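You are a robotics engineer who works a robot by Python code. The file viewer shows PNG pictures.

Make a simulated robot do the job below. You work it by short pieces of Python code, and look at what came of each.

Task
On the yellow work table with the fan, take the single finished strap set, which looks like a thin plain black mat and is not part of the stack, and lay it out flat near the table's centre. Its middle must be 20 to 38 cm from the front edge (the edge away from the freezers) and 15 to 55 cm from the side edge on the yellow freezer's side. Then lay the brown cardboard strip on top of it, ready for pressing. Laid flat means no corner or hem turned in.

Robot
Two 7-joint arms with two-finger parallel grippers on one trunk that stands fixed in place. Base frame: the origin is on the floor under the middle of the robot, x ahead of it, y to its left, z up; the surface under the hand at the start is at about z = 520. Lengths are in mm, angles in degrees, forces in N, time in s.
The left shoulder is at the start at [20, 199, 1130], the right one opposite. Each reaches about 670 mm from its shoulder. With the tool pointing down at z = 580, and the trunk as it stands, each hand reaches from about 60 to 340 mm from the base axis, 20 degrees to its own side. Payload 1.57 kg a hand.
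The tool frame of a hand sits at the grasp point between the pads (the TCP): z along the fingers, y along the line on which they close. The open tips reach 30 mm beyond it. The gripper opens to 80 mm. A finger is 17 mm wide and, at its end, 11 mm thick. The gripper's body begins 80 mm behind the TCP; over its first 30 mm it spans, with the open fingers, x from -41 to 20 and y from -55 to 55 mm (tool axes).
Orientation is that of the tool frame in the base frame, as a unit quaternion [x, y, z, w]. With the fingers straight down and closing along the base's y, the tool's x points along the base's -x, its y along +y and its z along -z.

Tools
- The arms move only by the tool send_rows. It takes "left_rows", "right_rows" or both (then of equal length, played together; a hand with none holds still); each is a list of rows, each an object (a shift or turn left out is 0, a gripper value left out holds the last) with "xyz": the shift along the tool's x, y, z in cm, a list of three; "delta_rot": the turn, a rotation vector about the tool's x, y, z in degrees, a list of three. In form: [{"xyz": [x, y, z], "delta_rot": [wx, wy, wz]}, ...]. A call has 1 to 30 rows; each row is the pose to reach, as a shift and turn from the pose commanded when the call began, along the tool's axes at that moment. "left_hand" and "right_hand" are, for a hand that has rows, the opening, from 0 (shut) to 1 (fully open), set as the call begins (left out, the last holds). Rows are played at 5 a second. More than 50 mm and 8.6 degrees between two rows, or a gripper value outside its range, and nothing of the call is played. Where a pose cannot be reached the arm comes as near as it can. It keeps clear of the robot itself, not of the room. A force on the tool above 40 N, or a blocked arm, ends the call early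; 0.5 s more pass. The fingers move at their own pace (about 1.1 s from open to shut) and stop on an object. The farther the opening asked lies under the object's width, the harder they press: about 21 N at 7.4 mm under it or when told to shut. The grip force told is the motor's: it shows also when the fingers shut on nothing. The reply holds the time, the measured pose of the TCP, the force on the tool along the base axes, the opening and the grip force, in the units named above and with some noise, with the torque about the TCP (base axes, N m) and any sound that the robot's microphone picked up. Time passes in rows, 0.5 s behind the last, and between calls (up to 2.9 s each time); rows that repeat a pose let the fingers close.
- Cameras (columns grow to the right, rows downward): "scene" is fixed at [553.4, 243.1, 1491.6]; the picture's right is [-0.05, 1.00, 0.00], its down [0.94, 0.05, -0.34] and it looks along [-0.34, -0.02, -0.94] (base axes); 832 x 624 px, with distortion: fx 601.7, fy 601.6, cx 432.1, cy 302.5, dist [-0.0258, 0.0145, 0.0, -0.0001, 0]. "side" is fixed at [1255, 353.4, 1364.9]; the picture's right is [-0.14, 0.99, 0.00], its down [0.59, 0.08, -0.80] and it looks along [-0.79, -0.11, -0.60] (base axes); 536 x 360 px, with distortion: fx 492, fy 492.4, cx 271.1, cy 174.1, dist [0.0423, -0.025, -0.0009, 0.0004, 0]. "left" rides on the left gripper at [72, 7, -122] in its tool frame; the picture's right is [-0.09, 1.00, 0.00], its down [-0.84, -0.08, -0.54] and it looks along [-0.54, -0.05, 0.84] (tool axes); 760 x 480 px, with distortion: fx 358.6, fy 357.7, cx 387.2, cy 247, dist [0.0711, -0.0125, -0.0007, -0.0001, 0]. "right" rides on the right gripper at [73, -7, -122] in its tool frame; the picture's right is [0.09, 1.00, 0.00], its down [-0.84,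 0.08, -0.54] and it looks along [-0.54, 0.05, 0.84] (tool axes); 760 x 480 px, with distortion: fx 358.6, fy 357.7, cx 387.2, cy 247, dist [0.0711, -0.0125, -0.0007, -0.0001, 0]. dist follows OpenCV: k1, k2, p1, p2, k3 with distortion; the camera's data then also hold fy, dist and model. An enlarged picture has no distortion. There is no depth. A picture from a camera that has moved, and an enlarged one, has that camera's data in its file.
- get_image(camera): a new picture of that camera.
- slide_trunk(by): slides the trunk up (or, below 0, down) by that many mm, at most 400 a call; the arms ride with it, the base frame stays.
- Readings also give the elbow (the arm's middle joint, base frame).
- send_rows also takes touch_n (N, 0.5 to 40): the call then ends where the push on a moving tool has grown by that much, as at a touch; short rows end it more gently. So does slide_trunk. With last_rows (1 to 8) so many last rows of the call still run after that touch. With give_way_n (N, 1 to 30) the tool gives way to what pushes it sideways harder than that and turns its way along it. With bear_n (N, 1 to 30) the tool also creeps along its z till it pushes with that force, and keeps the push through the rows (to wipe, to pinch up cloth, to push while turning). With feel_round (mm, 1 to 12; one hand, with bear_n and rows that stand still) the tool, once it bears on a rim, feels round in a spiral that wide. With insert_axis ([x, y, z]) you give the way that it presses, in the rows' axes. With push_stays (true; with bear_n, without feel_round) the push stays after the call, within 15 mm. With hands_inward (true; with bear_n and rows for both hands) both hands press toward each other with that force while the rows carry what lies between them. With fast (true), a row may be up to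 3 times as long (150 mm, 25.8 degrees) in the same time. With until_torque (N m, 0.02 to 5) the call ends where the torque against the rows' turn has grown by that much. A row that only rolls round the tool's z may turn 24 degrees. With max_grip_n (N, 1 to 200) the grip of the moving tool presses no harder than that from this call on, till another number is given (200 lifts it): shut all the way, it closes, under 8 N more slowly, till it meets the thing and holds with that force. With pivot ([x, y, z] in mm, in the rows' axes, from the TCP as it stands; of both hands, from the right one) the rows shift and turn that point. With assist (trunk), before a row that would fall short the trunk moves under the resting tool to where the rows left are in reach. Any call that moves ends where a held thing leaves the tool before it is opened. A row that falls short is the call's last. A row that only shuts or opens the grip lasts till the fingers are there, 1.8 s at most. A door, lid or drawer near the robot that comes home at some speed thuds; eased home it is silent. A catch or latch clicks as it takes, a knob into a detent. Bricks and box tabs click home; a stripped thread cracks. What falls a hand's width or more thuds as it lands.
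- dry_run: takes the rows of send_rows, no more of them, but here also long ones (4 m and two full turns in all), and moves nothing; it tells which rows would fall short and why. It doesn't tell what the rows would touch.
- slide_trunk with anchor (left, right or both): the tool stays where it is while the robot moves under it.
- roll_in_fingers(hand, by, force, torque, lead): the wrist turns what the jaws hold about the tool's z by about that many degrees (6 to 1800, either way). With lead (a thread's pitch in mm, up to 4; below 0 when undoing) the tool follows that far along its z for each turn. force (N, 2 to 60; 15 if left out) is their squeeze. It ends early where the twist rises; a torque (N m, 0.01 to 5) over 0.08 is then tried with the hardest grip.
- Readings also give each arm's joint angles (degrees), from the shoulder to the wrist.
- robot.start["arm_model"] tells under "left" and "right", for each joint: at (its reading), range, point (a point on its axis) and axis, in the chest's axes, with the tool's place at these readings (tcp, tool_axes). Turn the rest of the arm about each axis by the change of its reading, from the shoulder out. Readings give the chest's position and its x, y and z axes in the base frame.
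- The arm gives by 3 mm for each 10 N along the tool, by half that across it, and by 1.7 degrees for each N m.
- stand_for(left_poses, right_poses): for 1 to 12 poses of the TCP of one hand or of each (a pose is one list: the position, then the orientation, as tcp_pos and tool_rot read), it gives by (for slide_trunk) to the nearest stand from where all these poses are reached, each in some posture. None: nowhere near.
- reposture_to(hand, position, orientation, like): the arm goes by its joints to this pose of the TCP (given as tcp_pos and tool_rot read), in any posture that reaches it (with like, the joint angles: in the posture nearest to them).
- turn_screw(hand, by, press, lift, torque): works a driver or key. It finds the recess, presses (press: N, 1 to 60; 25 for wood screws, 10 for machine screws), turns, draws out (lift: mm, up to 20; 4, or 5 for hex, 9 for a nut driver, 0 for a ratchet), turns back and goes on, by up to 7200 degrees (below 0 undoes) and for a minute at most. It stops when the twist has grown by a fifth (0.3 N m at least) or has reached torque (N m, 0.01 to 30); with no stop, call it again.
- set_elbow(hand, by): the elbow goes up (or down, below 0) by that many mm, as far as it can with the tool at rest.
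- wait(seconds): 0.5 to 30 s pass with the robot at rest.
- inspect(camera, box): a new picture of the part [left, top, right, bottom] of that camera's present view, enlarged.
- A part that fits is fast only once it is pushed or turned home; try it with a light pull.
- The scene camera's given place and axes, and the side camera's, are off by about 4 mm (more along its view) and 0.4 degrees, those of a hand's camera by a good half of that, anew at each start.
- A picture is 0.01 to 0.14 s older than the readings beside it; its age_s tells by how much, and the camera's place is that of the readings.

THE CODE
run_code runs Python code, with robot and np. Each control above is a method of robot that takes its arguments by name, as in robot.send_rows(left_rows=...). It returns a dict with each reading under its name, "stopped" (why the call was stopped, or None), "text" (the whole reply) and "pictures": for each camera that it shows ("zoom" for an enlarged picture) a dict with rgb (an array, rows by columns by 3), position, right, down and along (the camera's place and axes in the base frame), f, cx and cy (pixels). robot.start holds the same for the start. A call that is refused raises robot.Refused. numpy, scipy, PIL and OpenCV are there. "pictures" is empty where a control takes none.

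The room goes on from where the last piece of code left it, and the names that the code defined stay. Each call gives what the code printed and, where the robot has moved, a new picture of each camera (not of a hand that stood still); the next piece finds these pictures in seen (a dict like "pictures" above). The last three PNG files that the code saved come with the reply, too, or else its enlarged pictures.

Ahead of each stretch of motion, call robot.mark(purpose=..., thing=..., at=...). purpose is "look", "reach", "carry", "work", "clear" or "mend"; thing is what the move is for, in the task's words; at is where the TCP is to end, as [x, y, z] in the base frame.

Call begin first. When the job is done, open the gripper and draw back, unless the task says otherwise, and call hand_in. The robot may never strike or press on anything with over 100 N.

Request:
begin()

```text
The code runs in /workdir/runs/start0.
clock: 0.0
left_tcp_pos: [270.7, 370.6, 814.0]
left_tool_rot: [-0.001, 1.0, 0.0, 0.0]
left_wrist_force: [-0.2, 0.5, 0.1]
left_ft_torque: [0.02, -0.01, -0.01]
left_width: 79.8
left_grip_force: 0.1
left_joint angles: [11.9, 74.5, -24.6, 105.1, 72.0, -82.5, 21.2]
left_elbow: [59.5, 424.8, 1061.2]
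right_tcp_pos: [295.0, 13.7, 843.5]
right_tool_rot: [0.0, 1.0, 0.0, 0.0]
right_wrist_force: [-0.5, -0.7, 0.5]
right_ft_torque: [0.03, 0.0, 0.0]
right_width: 80.1
right_grip_force: 0.0
right_joint angles: [67.3, 6.9, -81.9, 92.6, -112.4, 95.8, -97.0]
right_elbow: [242.5, -199.3, 1039.5]
trunk travel left (down, up): [-505.0, 735.0]
chest position: [-0.1, 0.1, 1130.1]
chest axes: [[1.0, 0.0, 0.0], [0.0, 1.0, 0.0], [0.0, 0.0, 1.0]]
at 0 s; pictures: scene, right, left, side
```

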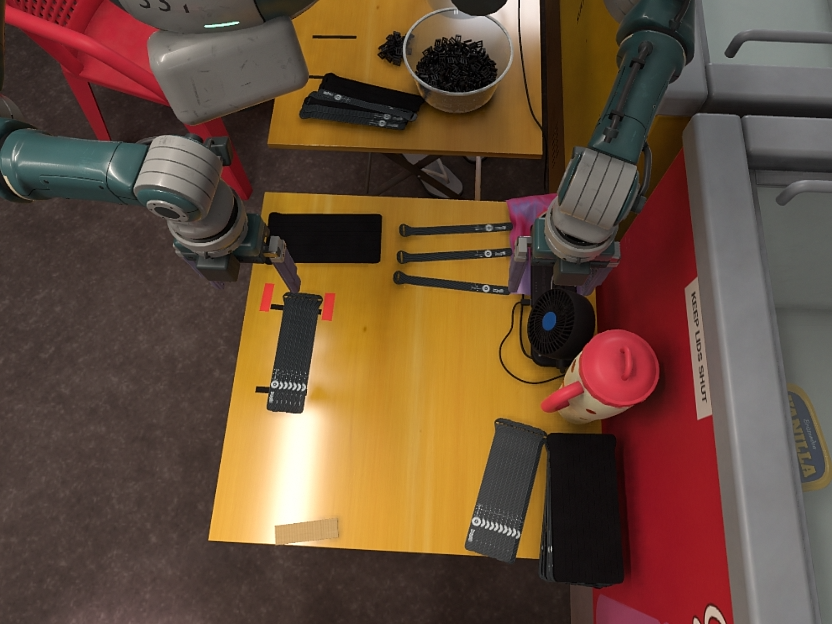

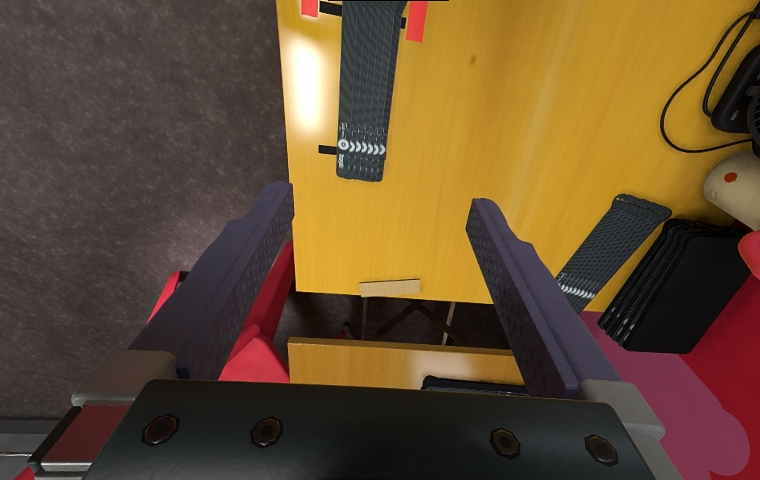

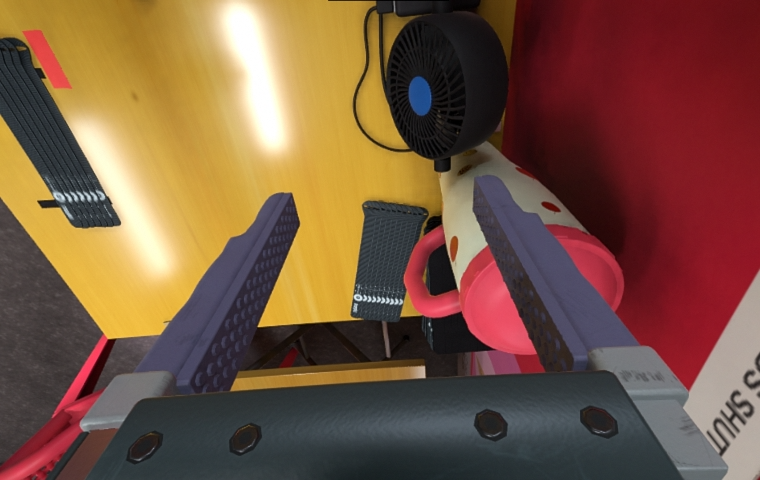

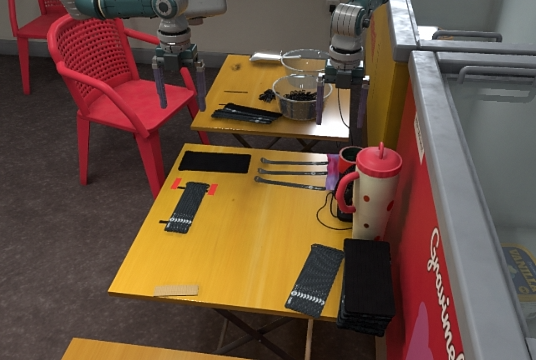

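```python
import numpy as np, cv2
from PIL import Image
S=robot.start
print(S.keys())
for k,v in S['pictures'].items():
    print(k,{a:(b if a!='rgb' else b.shape) for a,b in v.items()})
print(S['arm_model'])
z=robot.inspect(camera='scene',box=[250,180,410,300])
print(z['text']); 
Image.fromarray(z['pictures']['zoom']['rgb']).save('a.png')
zmat=z['pictures']['zoom']
z=robot.inspect(camera='scene',box=[250,490,370,580])
Image.fromarray(z['pictures']['zoom']['rgb']).save('b.png')
zcard=z['pictures']['zoom']
z=robot.inspect(camera='side',box=[165,130,275,200])
Image.fromarray(z['pictures']['zoom']['rgb']).save('c.png')
zmats=z['pictures']['zoom']
print({a:(b if a!='rgb' else b.shape) for a,b in zmats.items()})
```

```text
dict_keys(['stopped', 'text', 'clock', 'left_tcp_pos', 'left_tool_rot', 'left_wrist_force', 'left_ft_torque', 'left_width', 'left_grip_force', 'left_joint angles', 'left_elbow', 'right_tcp_pos', 'right_tool_rot', 'right_wrist_force', 'right_ft_torque', 'right_width', 'right_grip_force', 'right_joint angles', 'right_elbow', 'trunk travel left (down, up)', 'chest position', 'chest axes', 'pictures', 'arm_model'])
scene {'position': array([ 553.4,  243.1, 1491.6]), 'right': array([-0.0537,  0.9986,  0.    ]), 'down': array([ 0.9395,  0.0506, -0.3389]), 'along': array([-0.3384, -0.0182, -0.9408]), 'f': 601.7, 'cx': 432.1, 'cy': 302.5, 'fy': 601.6, 'dist': array([-0.0258,  0.0145,  0.    , -0.0001,  0.    ]), 'model': 'radial', 'age_s': 0.033, 'rgb': (624, 832, 3)}
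right {'position': array([222.9,   6.7, 964.2]), 'right': array([-9.01e-02,  9.96e-01,  9.00e-04]), 'down': array([0.8377, 0.0752, 0.5409]), 'along': array([ 0.5386,  0.0495, -0.8412]), 'f': 358.6, 'cx': 387.2, 'cy': 247.0, 'fy': 357.7, 'dist': array([ 0.0711, -0.0125, -0.0007, -0.0001,  0.    ]), 'model': 'radial', 'age_s': 0.022, 'rgb': (480, 760, 3)}
left {'position': array([197.8, 377.7, 935.5]), 'right': array([9.120e-02, 9.959e-01, 7.000e-04]), 'down': array([ 0.8369, -0.0769,  0.5419]), 'along': array([ 0.5397, -0.0489, -0.8405]), 'f': 358.6, 'cx': 387.2, 'cy': 247.0, 'fy': 357.7, 'dist': array([ 0.0711, -0.0125, -0.0007, -0.0001,  0.    ]), 'model': 'radial', 'age_s': 0.04, 'rgb': (480, 760, 3)}
side {'position': array([1255. ,  353.4, 1364.9]), 'right': array([-0.1396,  0.9902,  0.    ]), 'down': array([ 0.5914,  0.0834, -0.802 ]), 'along': array([-0.7942, -0.112 , -0.5973]), 'f': 492.0, 'cx': 271.1, 'cy': 174.1, 'fy': 492.4, 'dist': array([ 0.0423, -0.025 , -0.0009,  0.0004,  0.    ]), 'model': 'radial', 'age_s': 0.015, 'rgb': (360, 536, 3)}
{'left': {'at': [11.85, 74.47, -24.63, 105.1, 71.98, -82.48, 21.22], 'range': [[-66.0, 170.0], [-23.0, 147.0], [-147.0, 147.0], [2.0, 144.0], [-164.0, 164.0], [-115.0, 115.0], [-172.0, 172.0]], 'point': [[20.0, 137.8, 0.0], [20.0, 198.9, 0.0], [23.9, 268.1, -18.8], [58.6, 426.5, -68.1], [132.0, 424.7, -85.4], [270.7, 370.9, -105.0], [270.7, 370.9, -160.0]], 'axis': [[0.0, -1.0, 0.0], [0.9787, 0.0, 0.2054], [-0.055, -0.9635, 0.262], [-0.2279, -0.2433, -0.9428], [-0.9242, 0.3587, 0.1309], [-0.3619, -0.9322, -0.0001], [0.0, -0.0001, 1.0]], 'slides': [False, False, False, False, False, False, False], 'tcp': [270.7, 370.9, -315.0], 'tool_axes': [[-1.0, -0.0001, 0.0], [-0.0001, 1.0, 0.0001], [0.0, 0.0001, -1.0]]}, 'right': {'at':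 [67.31, 6.89, -81.87, 92.56, -112.4, 95.82, -97.03], 'range': [[-66.0, 170.0], [-23.0, 147.0], [-147.0, 147.0], [2.0, 144.0], [-164.0, 164.0], [-115.0, 115.0], [-172.0, 172.0]], 'point': [[20.0, -137.8, 0.0], [20.0, -198.9, 0.0], [85.7, -207.6, -27.5], [243.4, -201.9, -89.4], [276.3, -134.1, -92.1], [294.7, 14.1, -76.8], [294.8, 14.1, -131.8]], 'axis': [[0.0, -1.0, 0.0], [-0.3857, 0.0, -0.9226], [0.9159, -0.12, -0.3829], [0.3662, -0.1404, 0.9199], [0.123, 0.9872, 0.1017], [-0.9923, 0.1237, -0.0004], [0.0004, 0.0003, -1.0]], 'slides': [False, False, False, False, False, False, False], 'tcp': [294.8, 14.1, -286.8], 'tool_axes': [[-1.0, 0.0013, -0.0004], [0.0013, 1.0, 0.0003], [0.0004, 0.0003, -1.0]]}}
5.18 times; it has an f, cx and cy of its own
{'position': array([1255. ,  353.4, 1364.9]), 'right': array([-0.1396,  0.9902,  0.    ]), 'down': array([ 0.5914,  0.0834, -0.802 ]), 'along': array([-0.7942, -0.112 , -0.5973]), 'f': 2401.1, 'cx': 516.8, 'cy': 223.0, 'age_s': 0.015, 'rgb': (357, 536, 3)}
at 0 s; pictures: a.png, b.png, c.png
```

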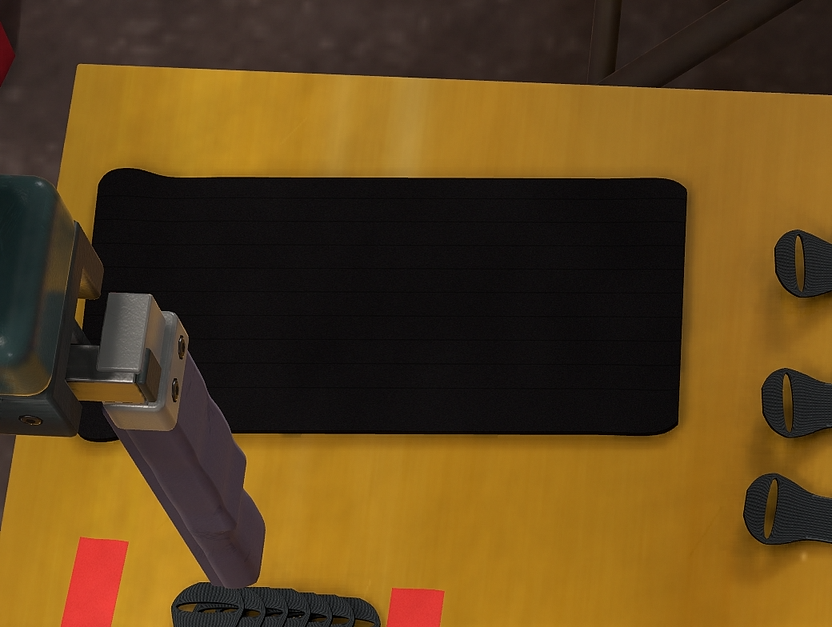

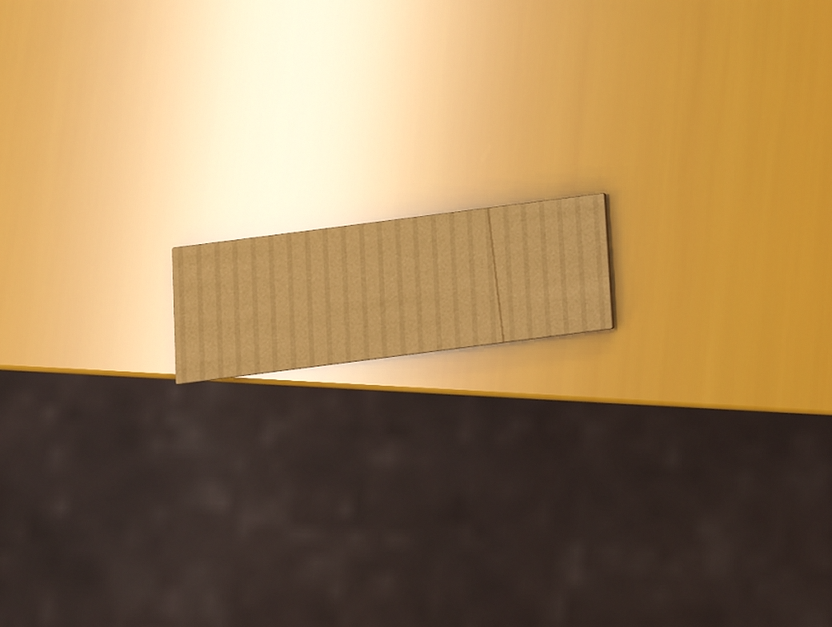

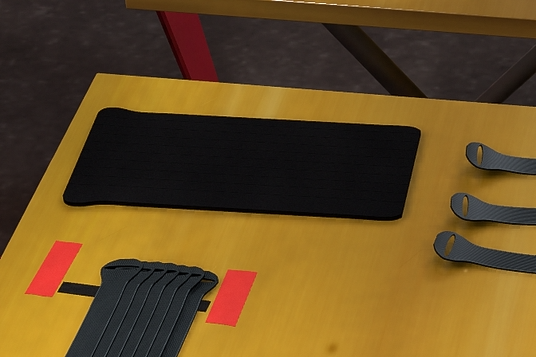

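```python
def ray(cam,u,v):
    f=cam['f'];fy=cam.get('fy',f)
    if 'dist' in cam:
        K=np.array([[f,0,cam['cx']],[0,fy,cam['cy']],[0,0,1.]])
        p=cv2.undistortPoints(np.array([[[u,v]]],float),K,np.array(cam['dist'],float))[0,0]
    else: p=[(u-cam['cx'])/f,(v-cam['cy'])/fy]
    d=np.array(cam['right'])*p[0]+np.array(cam['down'])*p[1]+np.array(cam['along'])
    return np.array(cam['position'],float),d/np.linalg.norm(d)
def onz(cam,u,v,z):
    o,d=ray(cam,u,v); return o+d*(z-o[2])/d[2]
def tri(*obs):
    A=np.zeros((3,3));b=np.zeros(3);R=[]
    for c,u,v in obs:
        o,d=ray(c,u,v);M=np.eye(3)-np.outer(d,d);A+=M;b+=M@o;R.append((o,M))
    p=np.linalg.solve(A,b)
    return p.round(1),[round(float(np.linalg.norm(M@(p-o))),1) for o,M in R]
def proj(cam,p):
    q=np.array(p,float)-cam['position']
    x=q@cam['right']/(q@cam['along']);y=q@cam['down']/(q@cam['along'])
    if 'dist' in cam:
        k1,k2,p1,p2,k3=cam['dist'];r2=x*x+y*y;s=1+k1*r2+k2*r2*r2+k3*r2**3
        x,y=x*s+2*p1*x*y+p2*(r2+2*x*x),y*s+p1*(r2+2*y*y)+2*p2*x*y
    return np.array([cam['f']*x+cam['cx'],cam.get('fy',cam['f'])*y+cam['cy']])
P=S['pictures'];sc=P['scene'];sd=P['side'];rc=P['right'];lc=P['left']
print('table NR',tri((zmat,78,64),(zmats,97,73)))
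print('table FR',tri((sc,209,539),(sd,108,291),(rc,296,290),(lc,109,338)))
print('card',tri((zcard,173,248),(rc,359,283)),tri((zcard,604,194),(rc,419,279)))
print('mat',tri((zmat,686,181),(zmats,421,127)),tri((zmat,677,433),(zmats,402,218)))
for z in [520]:
  print('table',[onz(sc,*p,z).round(1) for p in [(265,192),(209,539),(545,559),(520,201)]])
  print('mat',[onz(zmat,*p,z+3).round(1) for p in [(100,170),(170,177),(687,179),(677,434),(150,432),(78,440)]])
  print('card',[onz(zcard,*p,z+3).round(1) for p in [(173,248),(604,194),(612,328),(176,383)]])
ims=[]
for cam,box,n in [('side',[130,265,220,315],'a'),('right',[330,250,450,320],'b'),('scene',[400,170,680,380],'c')]:
    z=robot.inspect(camera=cam,box=box)['pictures']['zoom'];ims.append(z)
    Image.fromarray(z['rgb']).save(n+'.png')
```

```text
table NR (array([  1. , -97.4, 514.3]), [0.5, 0.5])
table FR (array([600. , -99.1, 517.7]), [6.2, 1.5, 5.5, 3.4])
card (array([578.2,  -0.7, 517.6]), [4.9, 4.9]) (array([562.6,  93. , 515.9]), [5.2, 5.2])
mat (array([ 38.4, 122.8, 518.4]), [1.3, 1.3]) (array([134.6, 127.9, 518.9]), [1.1, 1.1])
table [array([  4.2, -94.9, 520. ]), array([601.6, -92. , 520. ]), array([601.8, 414.7, 520. ]), array([ -1.9, 374.3, 520. ])]
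mat [array([ 47.3, -80. , 523. ]), array([ 48.7, -55.2, 523. ]), array([ 39.8, 124.9, 523. ]), array([136.5, 129.5, 523. ]), array([145.4, -48.6, 523. ]), array([149.6, -72.5, 523. ])]
card [array([576.7,   5.5, 523. ]), array([560.5,  98.8, 523. ]), array([587.8, 103.5, 523. ]), array([604. ,  10.1, 523. ])]
at 0 s; pictures: a.png, b.png, c.png
```

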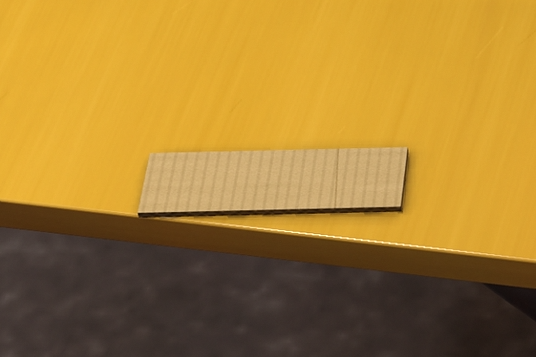

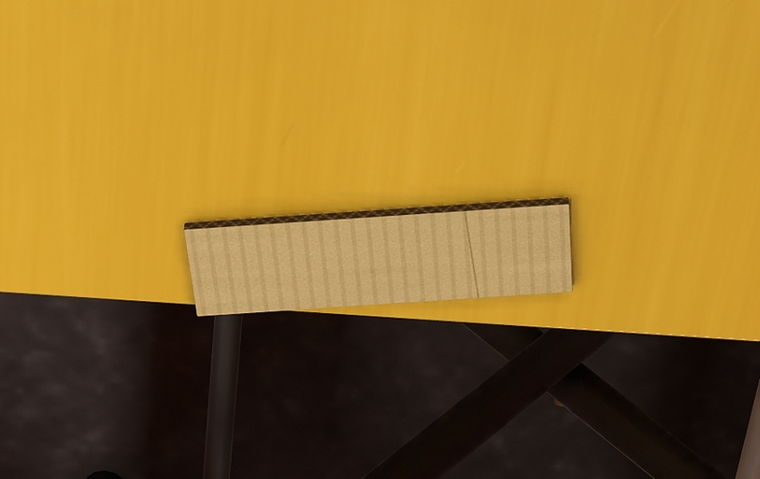

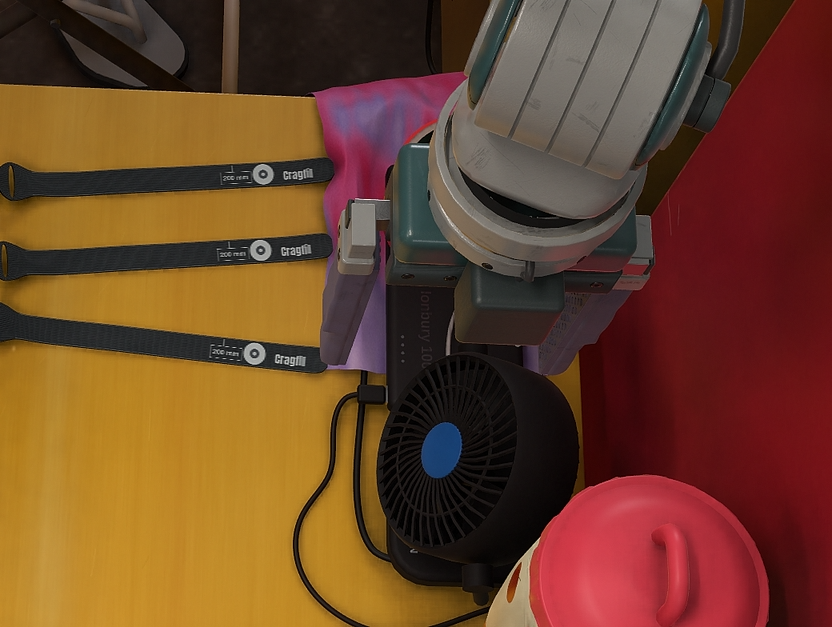

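```python
def gam(a,g=0.5): return (255*(a/255.)**g).astype(np.uint8)
Z=[]
for cam,box,n in [('side',[172,138,262,188],'a'),('scene',[260,190,398,290],'b'),('side',[270,220,410,350],'c')]:
    z=robot.inspect(camera=cam,box=box)['pictures']['zoom'];Z.append(z)
    im=Image.fromarray(gam(z['rgb']))
    if cam=='side': im=im.resize((im.width*2,im.height*2),Image.LANCZOS)
    im.save(n+'.png')
for n,p in dict(s1=(403,231),s2=(401,257),s3=(398,277),s3e=(508,291),wipA=(284,294),wipB=(322,296),wipC=(303,413),wipD=(267,410),cable=(499,350),set2=(497,420),set2b=(465,548),tape=(335,294),tape2=(332,320)).items():
    print(n,onz(sc,*p,518).round(0))
```

```text
s1 [ 70. 165. 518.]
s2 [121. 165. 518.]
s3 [159. 162. 518.]
s3e [175. 354. 518.]
wipA [201. -33. 518.]
wipB [201.  34. 518.]
wipC [404.  26. 518.]
wipD [402. -33. 518.]
cable [282. 341. 518.]
set2 [398. 339. 518.]
set2b [593. 295. 518.]
tape [197.  56. 518.]
tape2 [244.  56. 518.]
at 0 s; pictures: a.png, b.png, c.png
```

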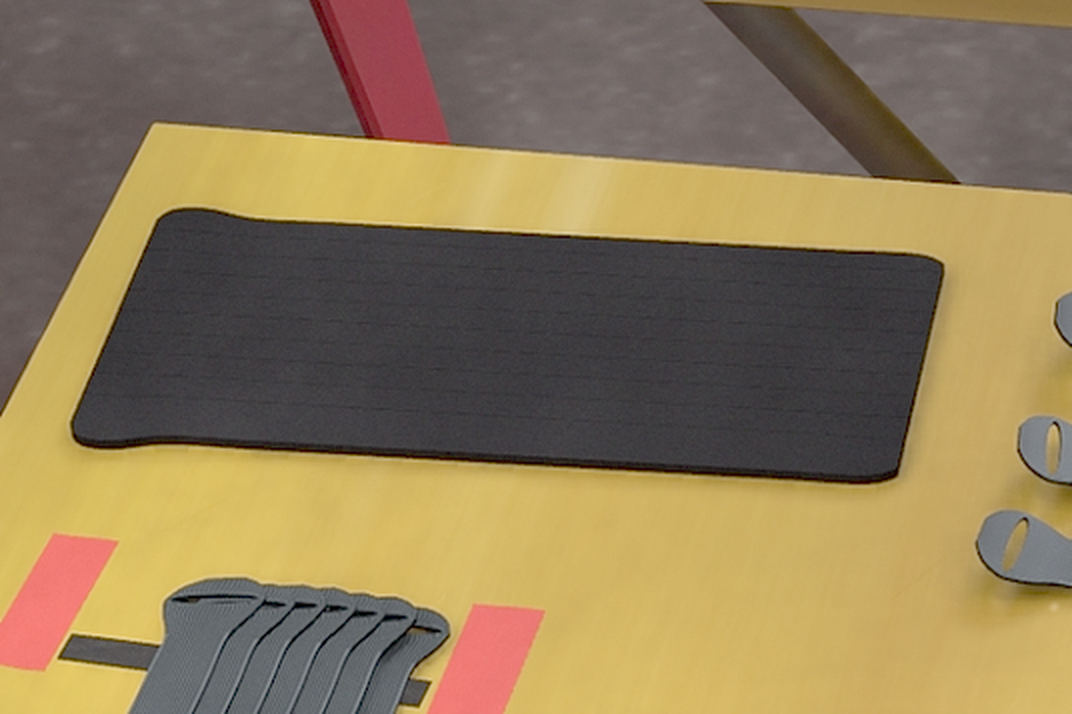

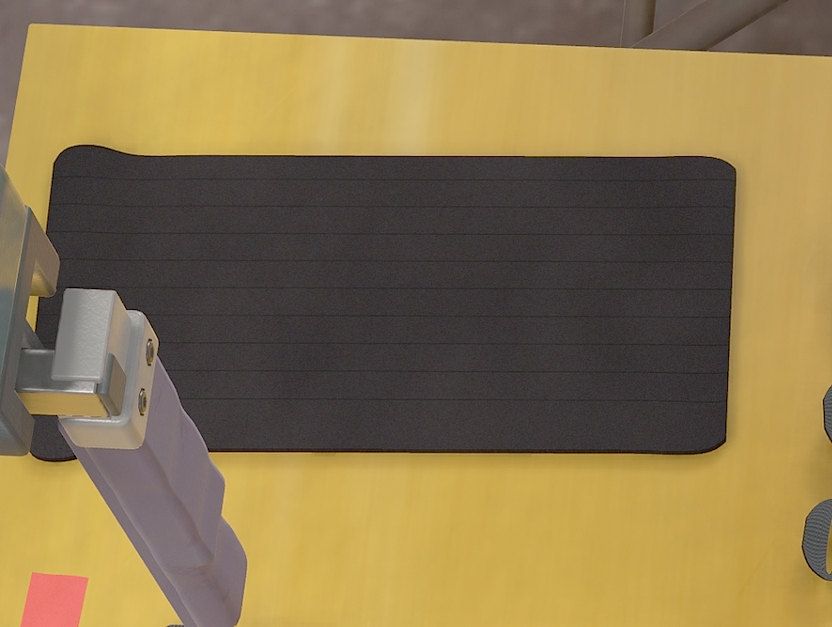

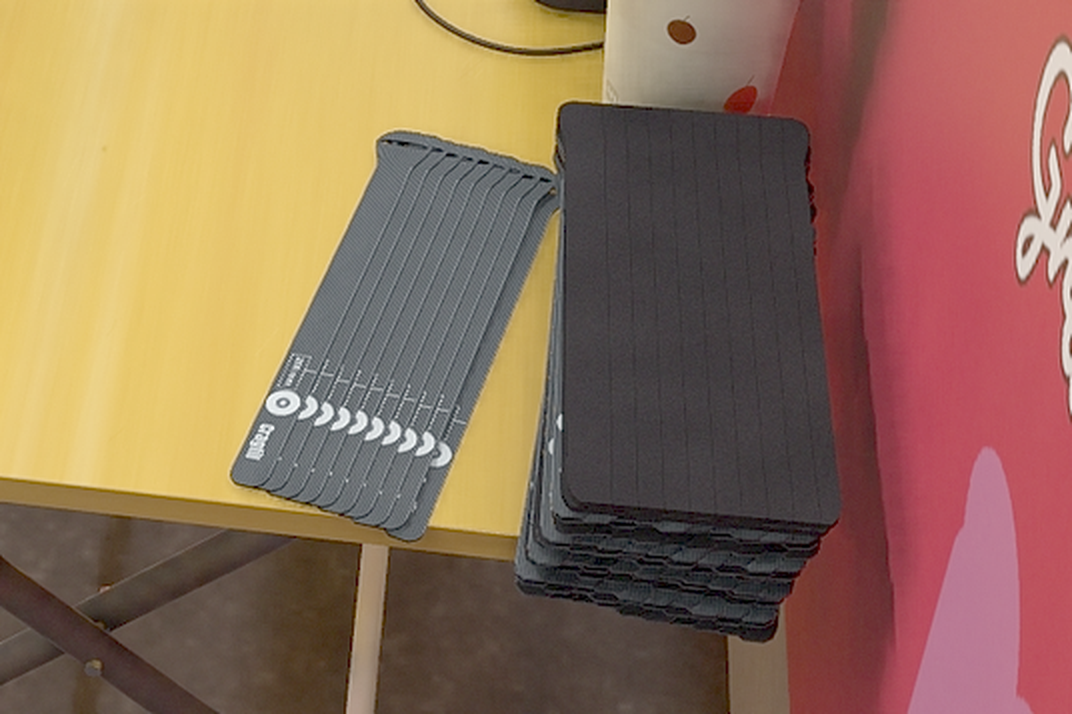

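```python
from scipy.spatial.transform import Rotation as Ro, Slerp
from scipy.optimize import least_squares
print('chair leg foot',onz(sd,157,195,0).round(), onz(sc,246,198,0).round(), onz(sd,83,183,0).round())
print('chair seat corner',[onz(sd,148,130,z).round() for z in (400,440)],[onz(sc,185,115,z).round() for z in (400,440)])
print('cup top',tri((sc,626,355),(sd,381,147)))
print('cup handle',tri((sc,545,405),(sd,338,195)))
print('fan hub',tri((sc,549,321),(lc,420,96)))
for cam,box,n in [('side',[60,0,260,130],'a'),('side',[290,110,440,260],'b'),('scene',[0,0,330,250],'c')]:
    z=robot.inspect(camera=cam,box=box)['pictures']['zoom'];Z.append(z)
    im=Image.fromarray(gam(z['rgb'],0.7))
    if cam=='side': im=im.resize((im.width*2,im.height*2),Image.LANCZOS)
    im.save(n+'.png')
AM=S['arm_model']
def fk(h,q,zs):
    m=AM[h];R=np.eye(3);t=np.zeros(3);pts=[]
    for i in range(7):
        a=np.array(m['axis'][i]);a=a/np.linalg.norm(a);p=np.array(m['point'][i])
        pts.append(R@p+t)
        Ri=Ro.from_rotvec(a*np.radians(q[i]-m['at'][i])).as_matrix()
        t=t+R@(p-Ri@p);R=R@Ri
    o=np.array([0,0,zs])
    return R@np.array(m['tcp'])+t+o,R@np.array(m['tool_axes']).T,np.array(pts)+o
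R0=np.array([[-1,0,0],[0,1,0],[0,0,-1.]])
def Rx(a):return Ro.from_euler('x',a,degrees=True).as_matrix()
def Ry(a):return Ro.from_euler('y',a,degrees=True).as_matrix()
def Rz(a):return Ro.from_euler('z',a,degrees=True).as_matrix()
def Rb(b):return Rx(90-b)@R0
def pose(p,R):return list(map(float,p))+list(map(float,Ro.from_matrix(R).as_quat()))
def tipP(tip,R,off=(0,0,30)):return np.array(tip,float)-R@np.array(off,float)
last=S
def cur(h,r=None):
    r=r or last
    return np.array(r[h+'_tcp_pos'],float),Ro.from_quat(r[h+'_tool_rot']).as_matrix()
def rows_of(h,poses,base=None):
    p0,Rr=base or cur(h)
    return [dict(xyz=list(map(float,Rr.T@(np.array(p)-p0)/10)),delta_rot=list(map(float,Ro.from_matrix(Rr.T@R).as_rotvec(degrees=True)))) for p,R in poses]
PS=[(tipP([97,-58,570],Rb(42),(0,40,30)),Rb(42)),(tipP([97,-58,521],Rb(42),(0,40,30)),Rb(42)),(tipP([97,-98,521],Rb(25),(0,40,30)),Rb(25)),(tipP([97,-98,521],Rb(25)),Rb(25)),(tipP([97,20,730],Rb(45)),Rb(45)),(tipP([300,290,715],Rb(45)),Rb(45)),(tipP([300,115,530],Rb(45)),Rb(45))]
print(robot.stand_for(right_poses=[pose(*p) for p in PS])['text'])
print(robot.dry_run(right_rows=rows_of('right',PS))['text'])
```

```text
chair leg foot [-338. -377.    0.] [-268. -327.    0.] [-374. -733.    0.]
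chair seat corner [array([-236., -319.,  400.]), array([-174., -291.,  440.])] [array([-245., -341.,  400.]), array([-216., -320.,  440.])]
cup top (array([354.8, 465.1, 785.3]), [2.7, 2.7])
cup handle (array([401.3, 384.5, 681.9]), [3.0, 3.0])
fan hub (array([258.3, 403. , 616.2]), [3.5, 3.5])
by: None
right hand would fall short: row 2, 3, 4, 5, 6, 7 (row 2: the arm is stretched; short by 30.0 mm and 0.0 degrees; the last pose is in reach with the trunk moved by -150.0 mm; with assist the robot looks for a place from which the rows are in reach)
at 0 s; pictures: scene, side, a.png, b.png, c.png
```

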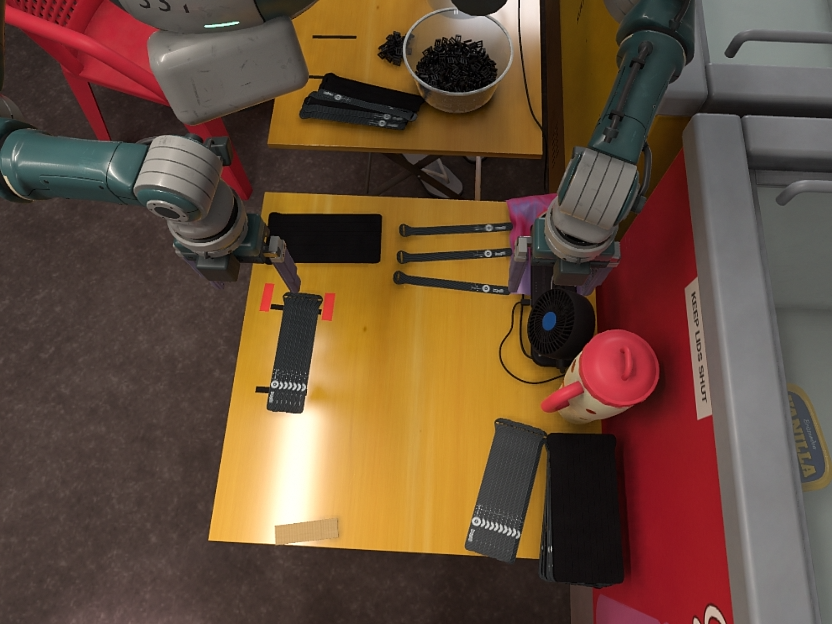

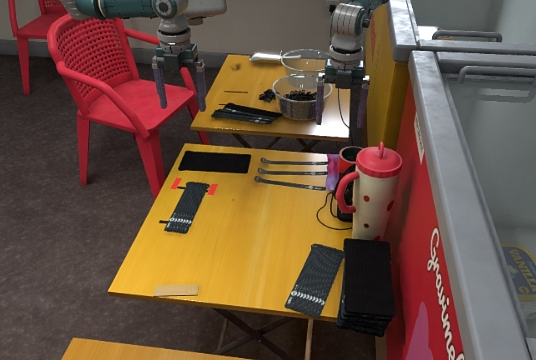

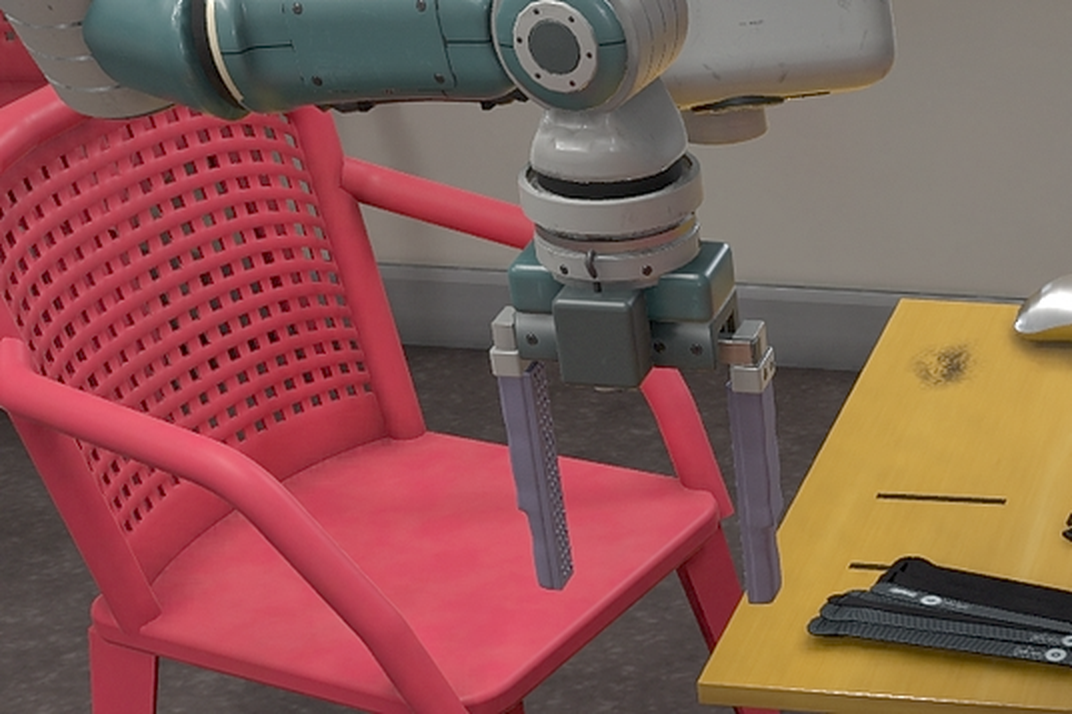

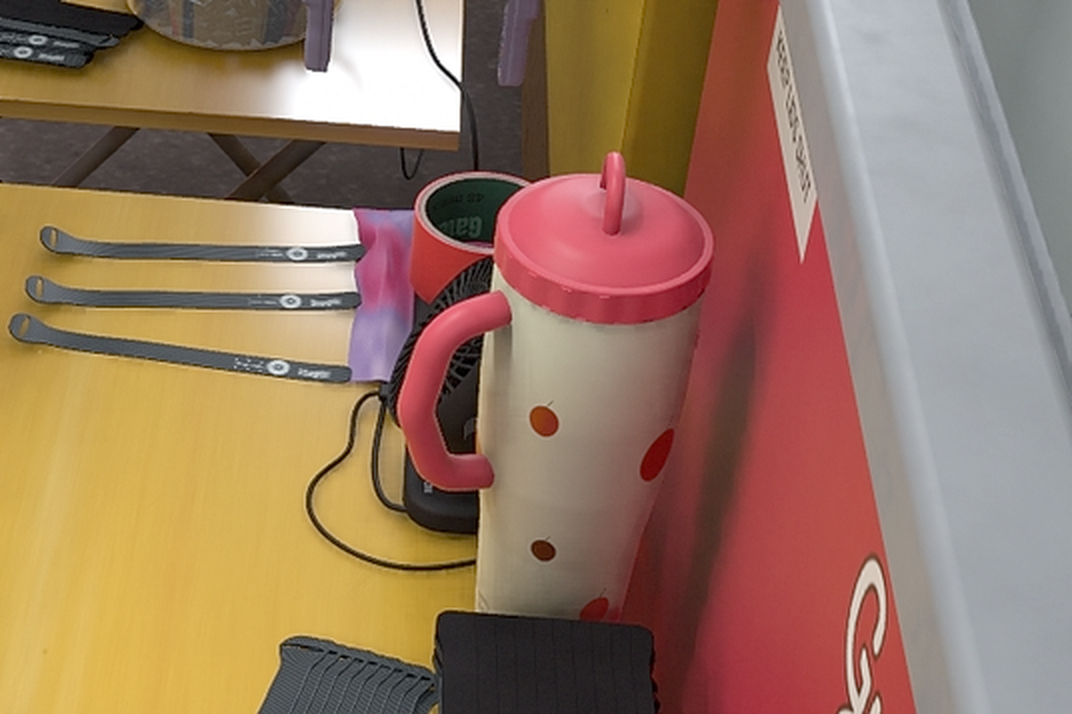

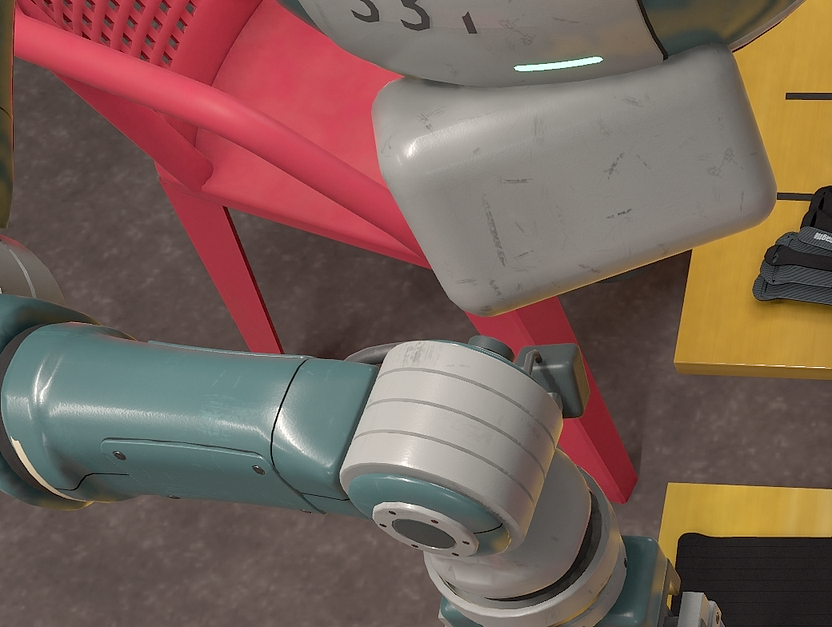

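```python
for i,p in enumerate(PS):
    print(i,p[0].round(),robot.stand_for(right_poses=[pose(*p)])['text'])
def ik(h,p,R,zs,q0,w=0.02):
    lo,hi=np.array(AM[h]['range']).T
    q0=np.clip(q0,lo+1e-3,hi-1e-3)
    def f(q):
        pp,RR,_=fk(h,q,zs)
        return np.r_[pp-p,3*Ro.from_matrix(RR.T@R).as_rotvec(degrees=True),w*(q-q0)]
    s=least_squares(f,q0,bounds=(lo,hi))
    return s.x,np.linalg.norm(s.fun[:6])
def interp(poses,step=30,ang=7):
    out=[]
    for (p0,Ra),(p1,Rb_) in zip(poses[:-1],poses[1:]):
        rv=Ro.from_matrix(Ra.T@Rb_).as_rotvec()
        n=int(max(1,np.ceil(np.linalg.norm(np.array(p1)-p0)/step),np.ceil(np.degrees(np.linalg.norm(rv))/ang)))
        for k in range(1,n+1):
            out.append((np.array(p0)+(np.array(p1)-p0)*k/n,Ra@Ro.from_rotvec(rv*k/n).as_matrix()))
    return out
def sim(h,poses,zs,q):
    for a,b in zip(poses[:-1],poses[1:]):
        e=0
        for p,R in interp([a,b]):
            q,e1=ik(h,p,R,zs,q);e=max(e,e1)
        pts=fk(h,q,zs)[2]
        print(np.round(b[0]),q.round(),'err',round(e,1),'elbow',pts[3].round(),'wrist',pts[5].round())
    return q
p,R=cur('right')
sim('right',[(p-[0,0,150],R)]+PS,980,np.array(S['right_joint angles']))
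```

```text
0 [  97. -107.  560.] by: -100.0
1 [  97. -107.  511.] by: -200.0
2 [  97. -142.  497.] by: -300.0
3 [  97. -125.  534.] by: -200.0
4 [ 97.  -1. 751.] by: 0.0
5 [300. 269. 736.] by: -300.0
6 [300.  94. 551.] by: -300.0
[  97. -107.  560.] [   5.   66.  -78.  114.  -89.   15. -172.] err 1.5 elbow [  37. -407.  860.] wrist [  97. -261.  702.]
[  97. -107.  511.] [   9.   58.  -84.  103.  -90.   12. -172.] err 11.8 elbow [  46. -387.  833.] wrist [  95. -250.  664.]
[  97. -142.  497.] [   5.   60.  -81.  103.  -90.   10. -172.] err 72.0 elbow [  36. -394.  840.] wrist [  86. -263.  667.]
[  97. -125.  534.] [  -3.   63.  -70.  110.  -90.   16. -172.] err 65.5 elbow [  23. -400.  848.] wrist [  91. -260.  689.]
[ 97.  -1. 751.] [  28.   47.  -64.  144. -112.   60. -107.] err 50.9 elbow [ 115. -358.  826.] wrist [ 167. -146.  867.]
[300. 269. 736.] [  61.  -23.  -74.   53. -110.   52. -114.] err 36.1 elbow [208. -82. 886.] wrist [300. 120. 885.]
[300.  94. 551.] [  38.    9.  -76.   62.  -98.   38. -150.] err 0.0 elbow [ 172. -210.  794.] wrist [300. -55. 700.]
at 0 s; pictures: scene, side
```

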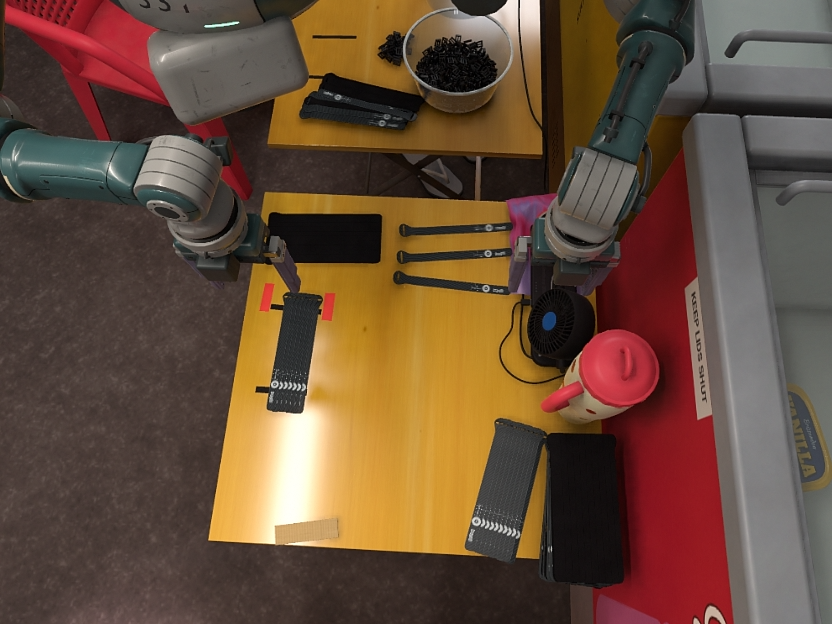

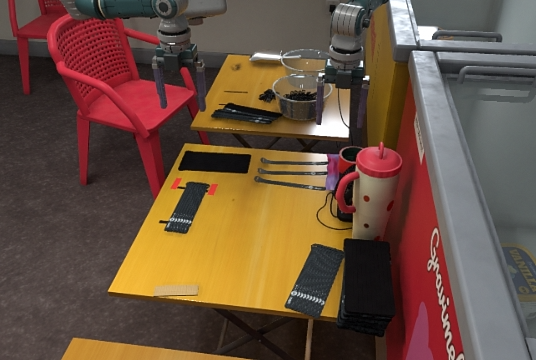

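```python
def Rf(b):return Rb(b)@Rz(180)   # camera on the +x side; upper finger is at tool -y
UP=(0,-40,30)
p,R=cur('right')
PS=[(tipP([97,-58,570],Rf(42),UP),Rf(42)),(tipP([97,-58,521],Rf(42),UP),Rf(42)),(tipP([97,-98,521],Rf(25),UP),Rf(25)),(tipP([97,-98,521],Rf(25)),Rf(25)),(tipP([150,-90,735],Rf(25)),Rf(25)),(tipP([290,270,715],Rf(30)),Rf(30)),(tipP([290,110,530],Rf(42)),Rf(42))]
for sg in (1,-1):
    mid=(np.array([200,-70,650.]),Rb(66)@Rz(90*sg))
    print(sg);sim('right',[(p-[0,0,150],R),mid]+PS,980,np.array(S['right_joint angles']))
p,R=cur('left')
print('left anchored')
q=np.array(S['left_joint angles'])
for zs in (1080,1030,980):
    q,e=ik('left',p,R,zs,q);print(zs,q.round(),e,fk('left',q,zs)[2][3].round())
print('freezer edge',tri((sc,696,114),(sd,411,50)), tri((sc,686,290),(sd,415,116)))
```

```text
1
[200. -70. 650.] [  30.   48.  -64.  133. -126.   74.  -18.] err 0.0 elbow [ 117. -362.  832.] wrist [ 200. -155.  842.]
[  97. -107.  560.] [-11.  63. -57. 113. -91.  23.   5.] err 0.0 elbow [   9. -402.  851.] wrist [  97. -263.  701.]
[  97. -107.  511.] [-12.  52. -55.  97. -80.  27. -13.] err 0.0 elbow [   1. -376.  818.] wrist [  97. -263.  652.]
[  97. -142.  497.] [-13.  39. -37.  61. -53.  63. -54.] err 0.0 elbow [  -4. -337.  784.] wrist [  97. -332.  586.]
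[  97. -125.  534.] [-19.  46. -37.  81. -53.  53. -45.] err 0.0 elbow [ -19. -361.  807.] wrist [  97. -316.  622.]
[ 150. -117.  748.] [-23.  96. -28. 136. -21.  29. -33.] err 0.0 elbow [  47. -438.  984.] wrist [ 150. -307.  836.]
[290. 244. 730.] [  41.  -11.  -62.   72. -118.   48.   55.] err 0.0 elbow [ 181. -130.  814.] wrist [290.  62. 835.]
[290.  88. 550.] [  28.    9.  -62.   65. -105.   44.   23.] err 0.0 elbow [ 144. -214.  774.] wrist [290. -68. 691.]
-1
[200. -70. 650.] [  82.   46. -123.  133. -126.   44. -172.] err 0.0 elbow [ 199. -355.  940.] wrist [ 200. -155.  842.]
[  97. -107.  560.] [  80.   -3. -147.  142. -164.   70. -172.] err 141.1 elbow [ 251. -173.  917.] wrist [ 69. -95. 816.]
[  97. -107.  511.] [  69.    1. -147.  128. -164.   66. -172.] err 158.9 elbow [ 236. -190.  874.] wrist [ 74. -84. 765.]
[  97. -142.  497.] [  68.    6. -147.  125. -164.   62. -172.] err 212.0 elbow [ 234. -211.  870.] wrist [ 87. -93. 752.]
[  97. -125.  534.] [  76.    1. -147.  136. -164.   67. -172.] err 203.4 elbow [ 247. -188.  901.] wrist [ 77. -92. 795.]
[ 150. -117.  748.] [ 132.   20. -147.  144. -164.    3. -172.] err 184.9 elbow [ 206. -266. 1117.] wrist [ 197. -134.  939.]
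[290. 244. 730.] [  97.  -22. -131.   69. -164.   -8. -172.] err 130.1 elbow [235. -91. 989.] wrist [290.  85. 865.]
[290.  88. 550.] [  83.  -12. -147.   77. -164.    3. -172.] err 75.7 elbow [ 246. -135.  928.] wrist [274.  -8. 748.]
left anchored
1080 [ 15.  80. -21. 109.  79. -88.  23.] 0.001454488839900706 [  57.  432. 1036.]
1030 [ 22.  82. -17. 111.  84. -97.  24.] 0.0038962391491383103 [ 59. 434. 999.]
980 [  34.   79.  -16.  110.   87. -110.   24.] 0.00909844342655215 [ 70. 432. 950.]
freezer edge (array([ 81.9, 531.7, 892.7]), [3.2, 3.2]) (array([280.6, 532.7, 822.6]), [0.2, 0.2])
at 0 s; pictures: none, as the robot has not moved
```

```python
def ease(n,a=0.2):
    t=np.arange(1,n+1)/n;v=1/(1-a)
    return np.where(t<a,v*t*t/(2*a),np.where(t>1-a,1-v*(1-t)**2/(2*a),v*(t-a/2)))
def show(r,h):
    print('t',r['clock'],'stop',r['stopped']);print({k[len(h)+1:]:v for k,v in r.items() if k.startswith(h)}, r.get('chest position'))
def go(h,poses,hand=None,**kw):
    global last
    a={h+'_rows':rows_of(h,poses)}
    if hand is not None:a[h+'_hand']=hand
    r=robot.send_rows(**a,**kw);last={**last,**r};show(r,h);return r
p0,_=cur('right')
p1=tipP([97,-58,565],Rf(42),UP)
path=[(p0+(p1+[0,0,150]-p0)*s,Rb(90-48*s)@Rz(180*s)) for s in ease(28,0.15)]
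d=robot.dry_run(right_rows=rows_of('right',path));print(d['text'])
if 'fall short' not in d['text']:
    robot.mark(purpose='reach',thing='finished strap set (black mat)',at=list(map(float,p1)))
    r=go('right',path)
    if not r['stopped'] and np.linalg.norm(cur('right')[0]-path[-1][0])<8:
        pic1=r['pictures']
        r=robot.slide_trunk(by=-150,anchor='left');last={**last,**r};print(r['text'])
```

```text
every row is in reach
t 5.9 stop None
{'tcp_pos': [96.5, -107.1, 703.5], 'tool_rot': [0.914, -0.002, 0.001, -0.406], 'wrist_force': [0.5, 0.8, -0.4], 'ft_torque': [-0.03, -0.01, -0.02], 'width': 80.1, 'grip_force': 0.1, 'joint angles': [-9.9, 62.1, -59.1, 111.8, -89.8, 22.2, 3.8], 'elbow': [13.2, -401.8, 998.6], "joints allow a turn about the tool's z of": [170.0, -170.0]} [-0.1, 0.1, 1130.1]
clock: 8.6
left_tcp_pos: [270.2, 371.1, 815.7]
left_tool_rot: [-0.001, 1.0, 0.0, 0.0]
left_wrist_force: [0.1, 0.1, 0.4]
left_ft_torque: [0.0, -0.01, 0.02]
left_width: 79.8
left_grip_force: 0.1
left_joint angles: [34.4, 78.8, -16.2, 109.9, 87.4, -110.6, 24.2]
left_elbow: [69.8, 432.6, 950.5]
right_tcp_pos: [96.5, -106.7, 555.6]
right_tool_rot: [0.914, -0.002, 0.001, -0.406]
right_wrist_force: [-0.9, 0.8, 0.1]
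right_ft_torque: [-0.03, 0.0, 0.0]
right_width: 80.1
right_grip_force: 0.0
right_joint angles: [-10.6, 62.1, -58.1, 112.2, -90.6, 22.6, 4.4]
right_elbow: [8.3, -398.7, 847.4]
trunk travel left (down, up): [-355.0, 885.0]
chest position: [0.2, 1.0, 979.8]
chest axes: [[1.0, 0.0, 0.0], [0.0, 1.0, 0.0], [0.0, 0.0, 1.0]]
at 9 s; pictures: scene, right, side
```

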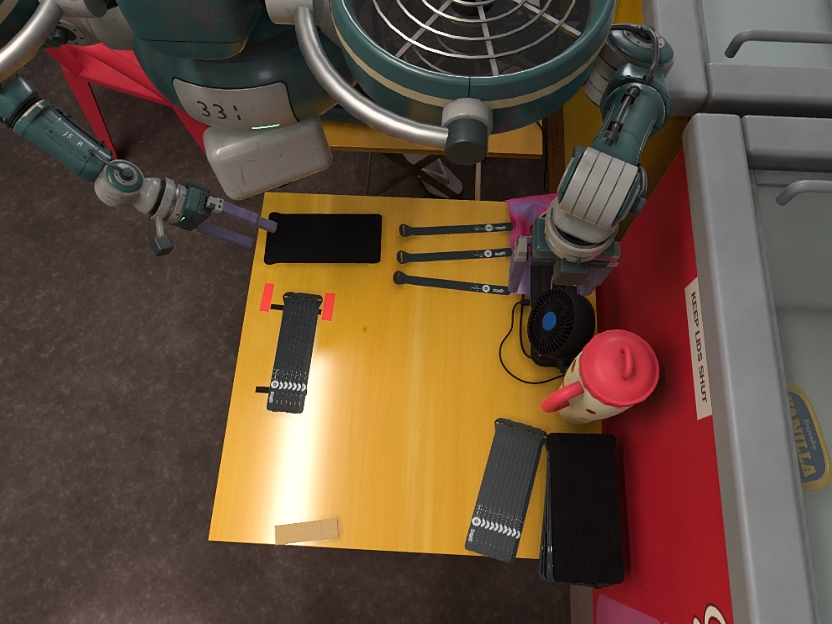

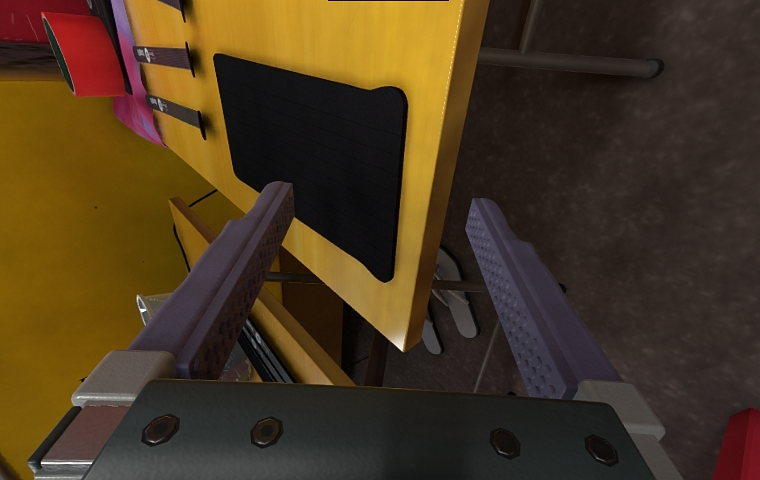

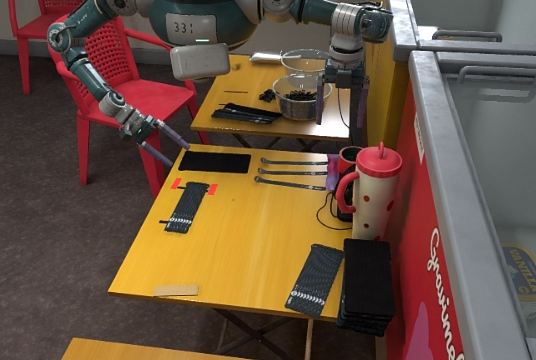

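```python
rc2=seen['right'];print(pic1.keys())
print('corner',tri((rc2,404,351),(zmat,78,64),(zmats,97,73)))
print('mat far corners',tri((rc2,213,53),(zmat,677,434),(zmats,402,218)),tri((rc2,234,174),(zmat,687,179),(zmats,421,127)))
for z in (516,520):
    print(z,'edge',[onz(rc2,*p,z).round(1) for p in [(404,351),(435,170),(462,10)]])
    print(z,'mat',[onz(rc2,*p,z+3).round(1) for p in [(405,100),(399,190),(391,278),(390,86),(385,282),(360,90),(213,53),(234,174)]])
p,R=cur('right')
for o in [(8,-40,30),(-8,-40,30),(8,40,30),(-8,40,30)]:print(o,(p+R@o).round(1),proj(rc2,p+R@o).round())
if 'right' in pic1: Image.fromarray(pic1['right']['rgb']).save('a.png')
z=robot.inspect(camera='right',box=[230,70,560,300])['pictures']['zoom'];Image.fromarray(gam(z['rgb'],0.6)).save('b.png')
```

```text
dict_keys([])
corner (array([ 5.000e-01, -9.750e+01,  5.165e+02]), [3.7, 1.8, 2.1])
mat far corners (array([133.8, 128.3, 520.9]), [3.8, 1.9, 2.5]) (array([ 38.6, 123.3, 521.8]), [3.4, 1.6, 3.2])
516 edge [array([ -6.4, -95.9, 516. ]), array([113.8, -96.2, 516. ]), array([172.7, -95.8, 516. ])]
516 mat [array([139.4, -75.5, 519. ]), array([ 97.8, -78.2, 519. ]), array([ 43.1, -80. , 519. ]), array([143.2, -65.2, 519. ]), array([ 37.2, -75.5, 519. ]), array([137.7, -44. , 519. ]), array([129.4, 140.3, 519. ]), array([ 30.1, 138.1, 519. ])]
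520 edge [array([ -0.8, -99. , 520. ]), array([115.6, -99.3, 520. ]), array([172.6, -98.9, 520. ])]
520 mat [array([140.4, -79.4, 523. ]), array([100.2, -82. , 523. ]), array([ 47.2, -83.7, 523. ]), array([144.1, -69.4, 523. ]), array([ 41.6, -79.4, 523. ]), array([138.7, -48.9, 523. ]), array([130.7, 129.3, 523. ]), array([ 34.7, 127.2, 523. ])]
(8, -40, 30) [104.7 -57.7 565.2] [295. 181.]
(-8, -40, 30) [ 88.7 -57.6 565.2] [296. 213.]
(8, 40, 30) [ 104.5 -111.3  505.8] [471. 196.]
(-8, 40, 30) [  88.5 -111.2  505.8] [464. 226.]
at 9 s; pictures: b.png
```

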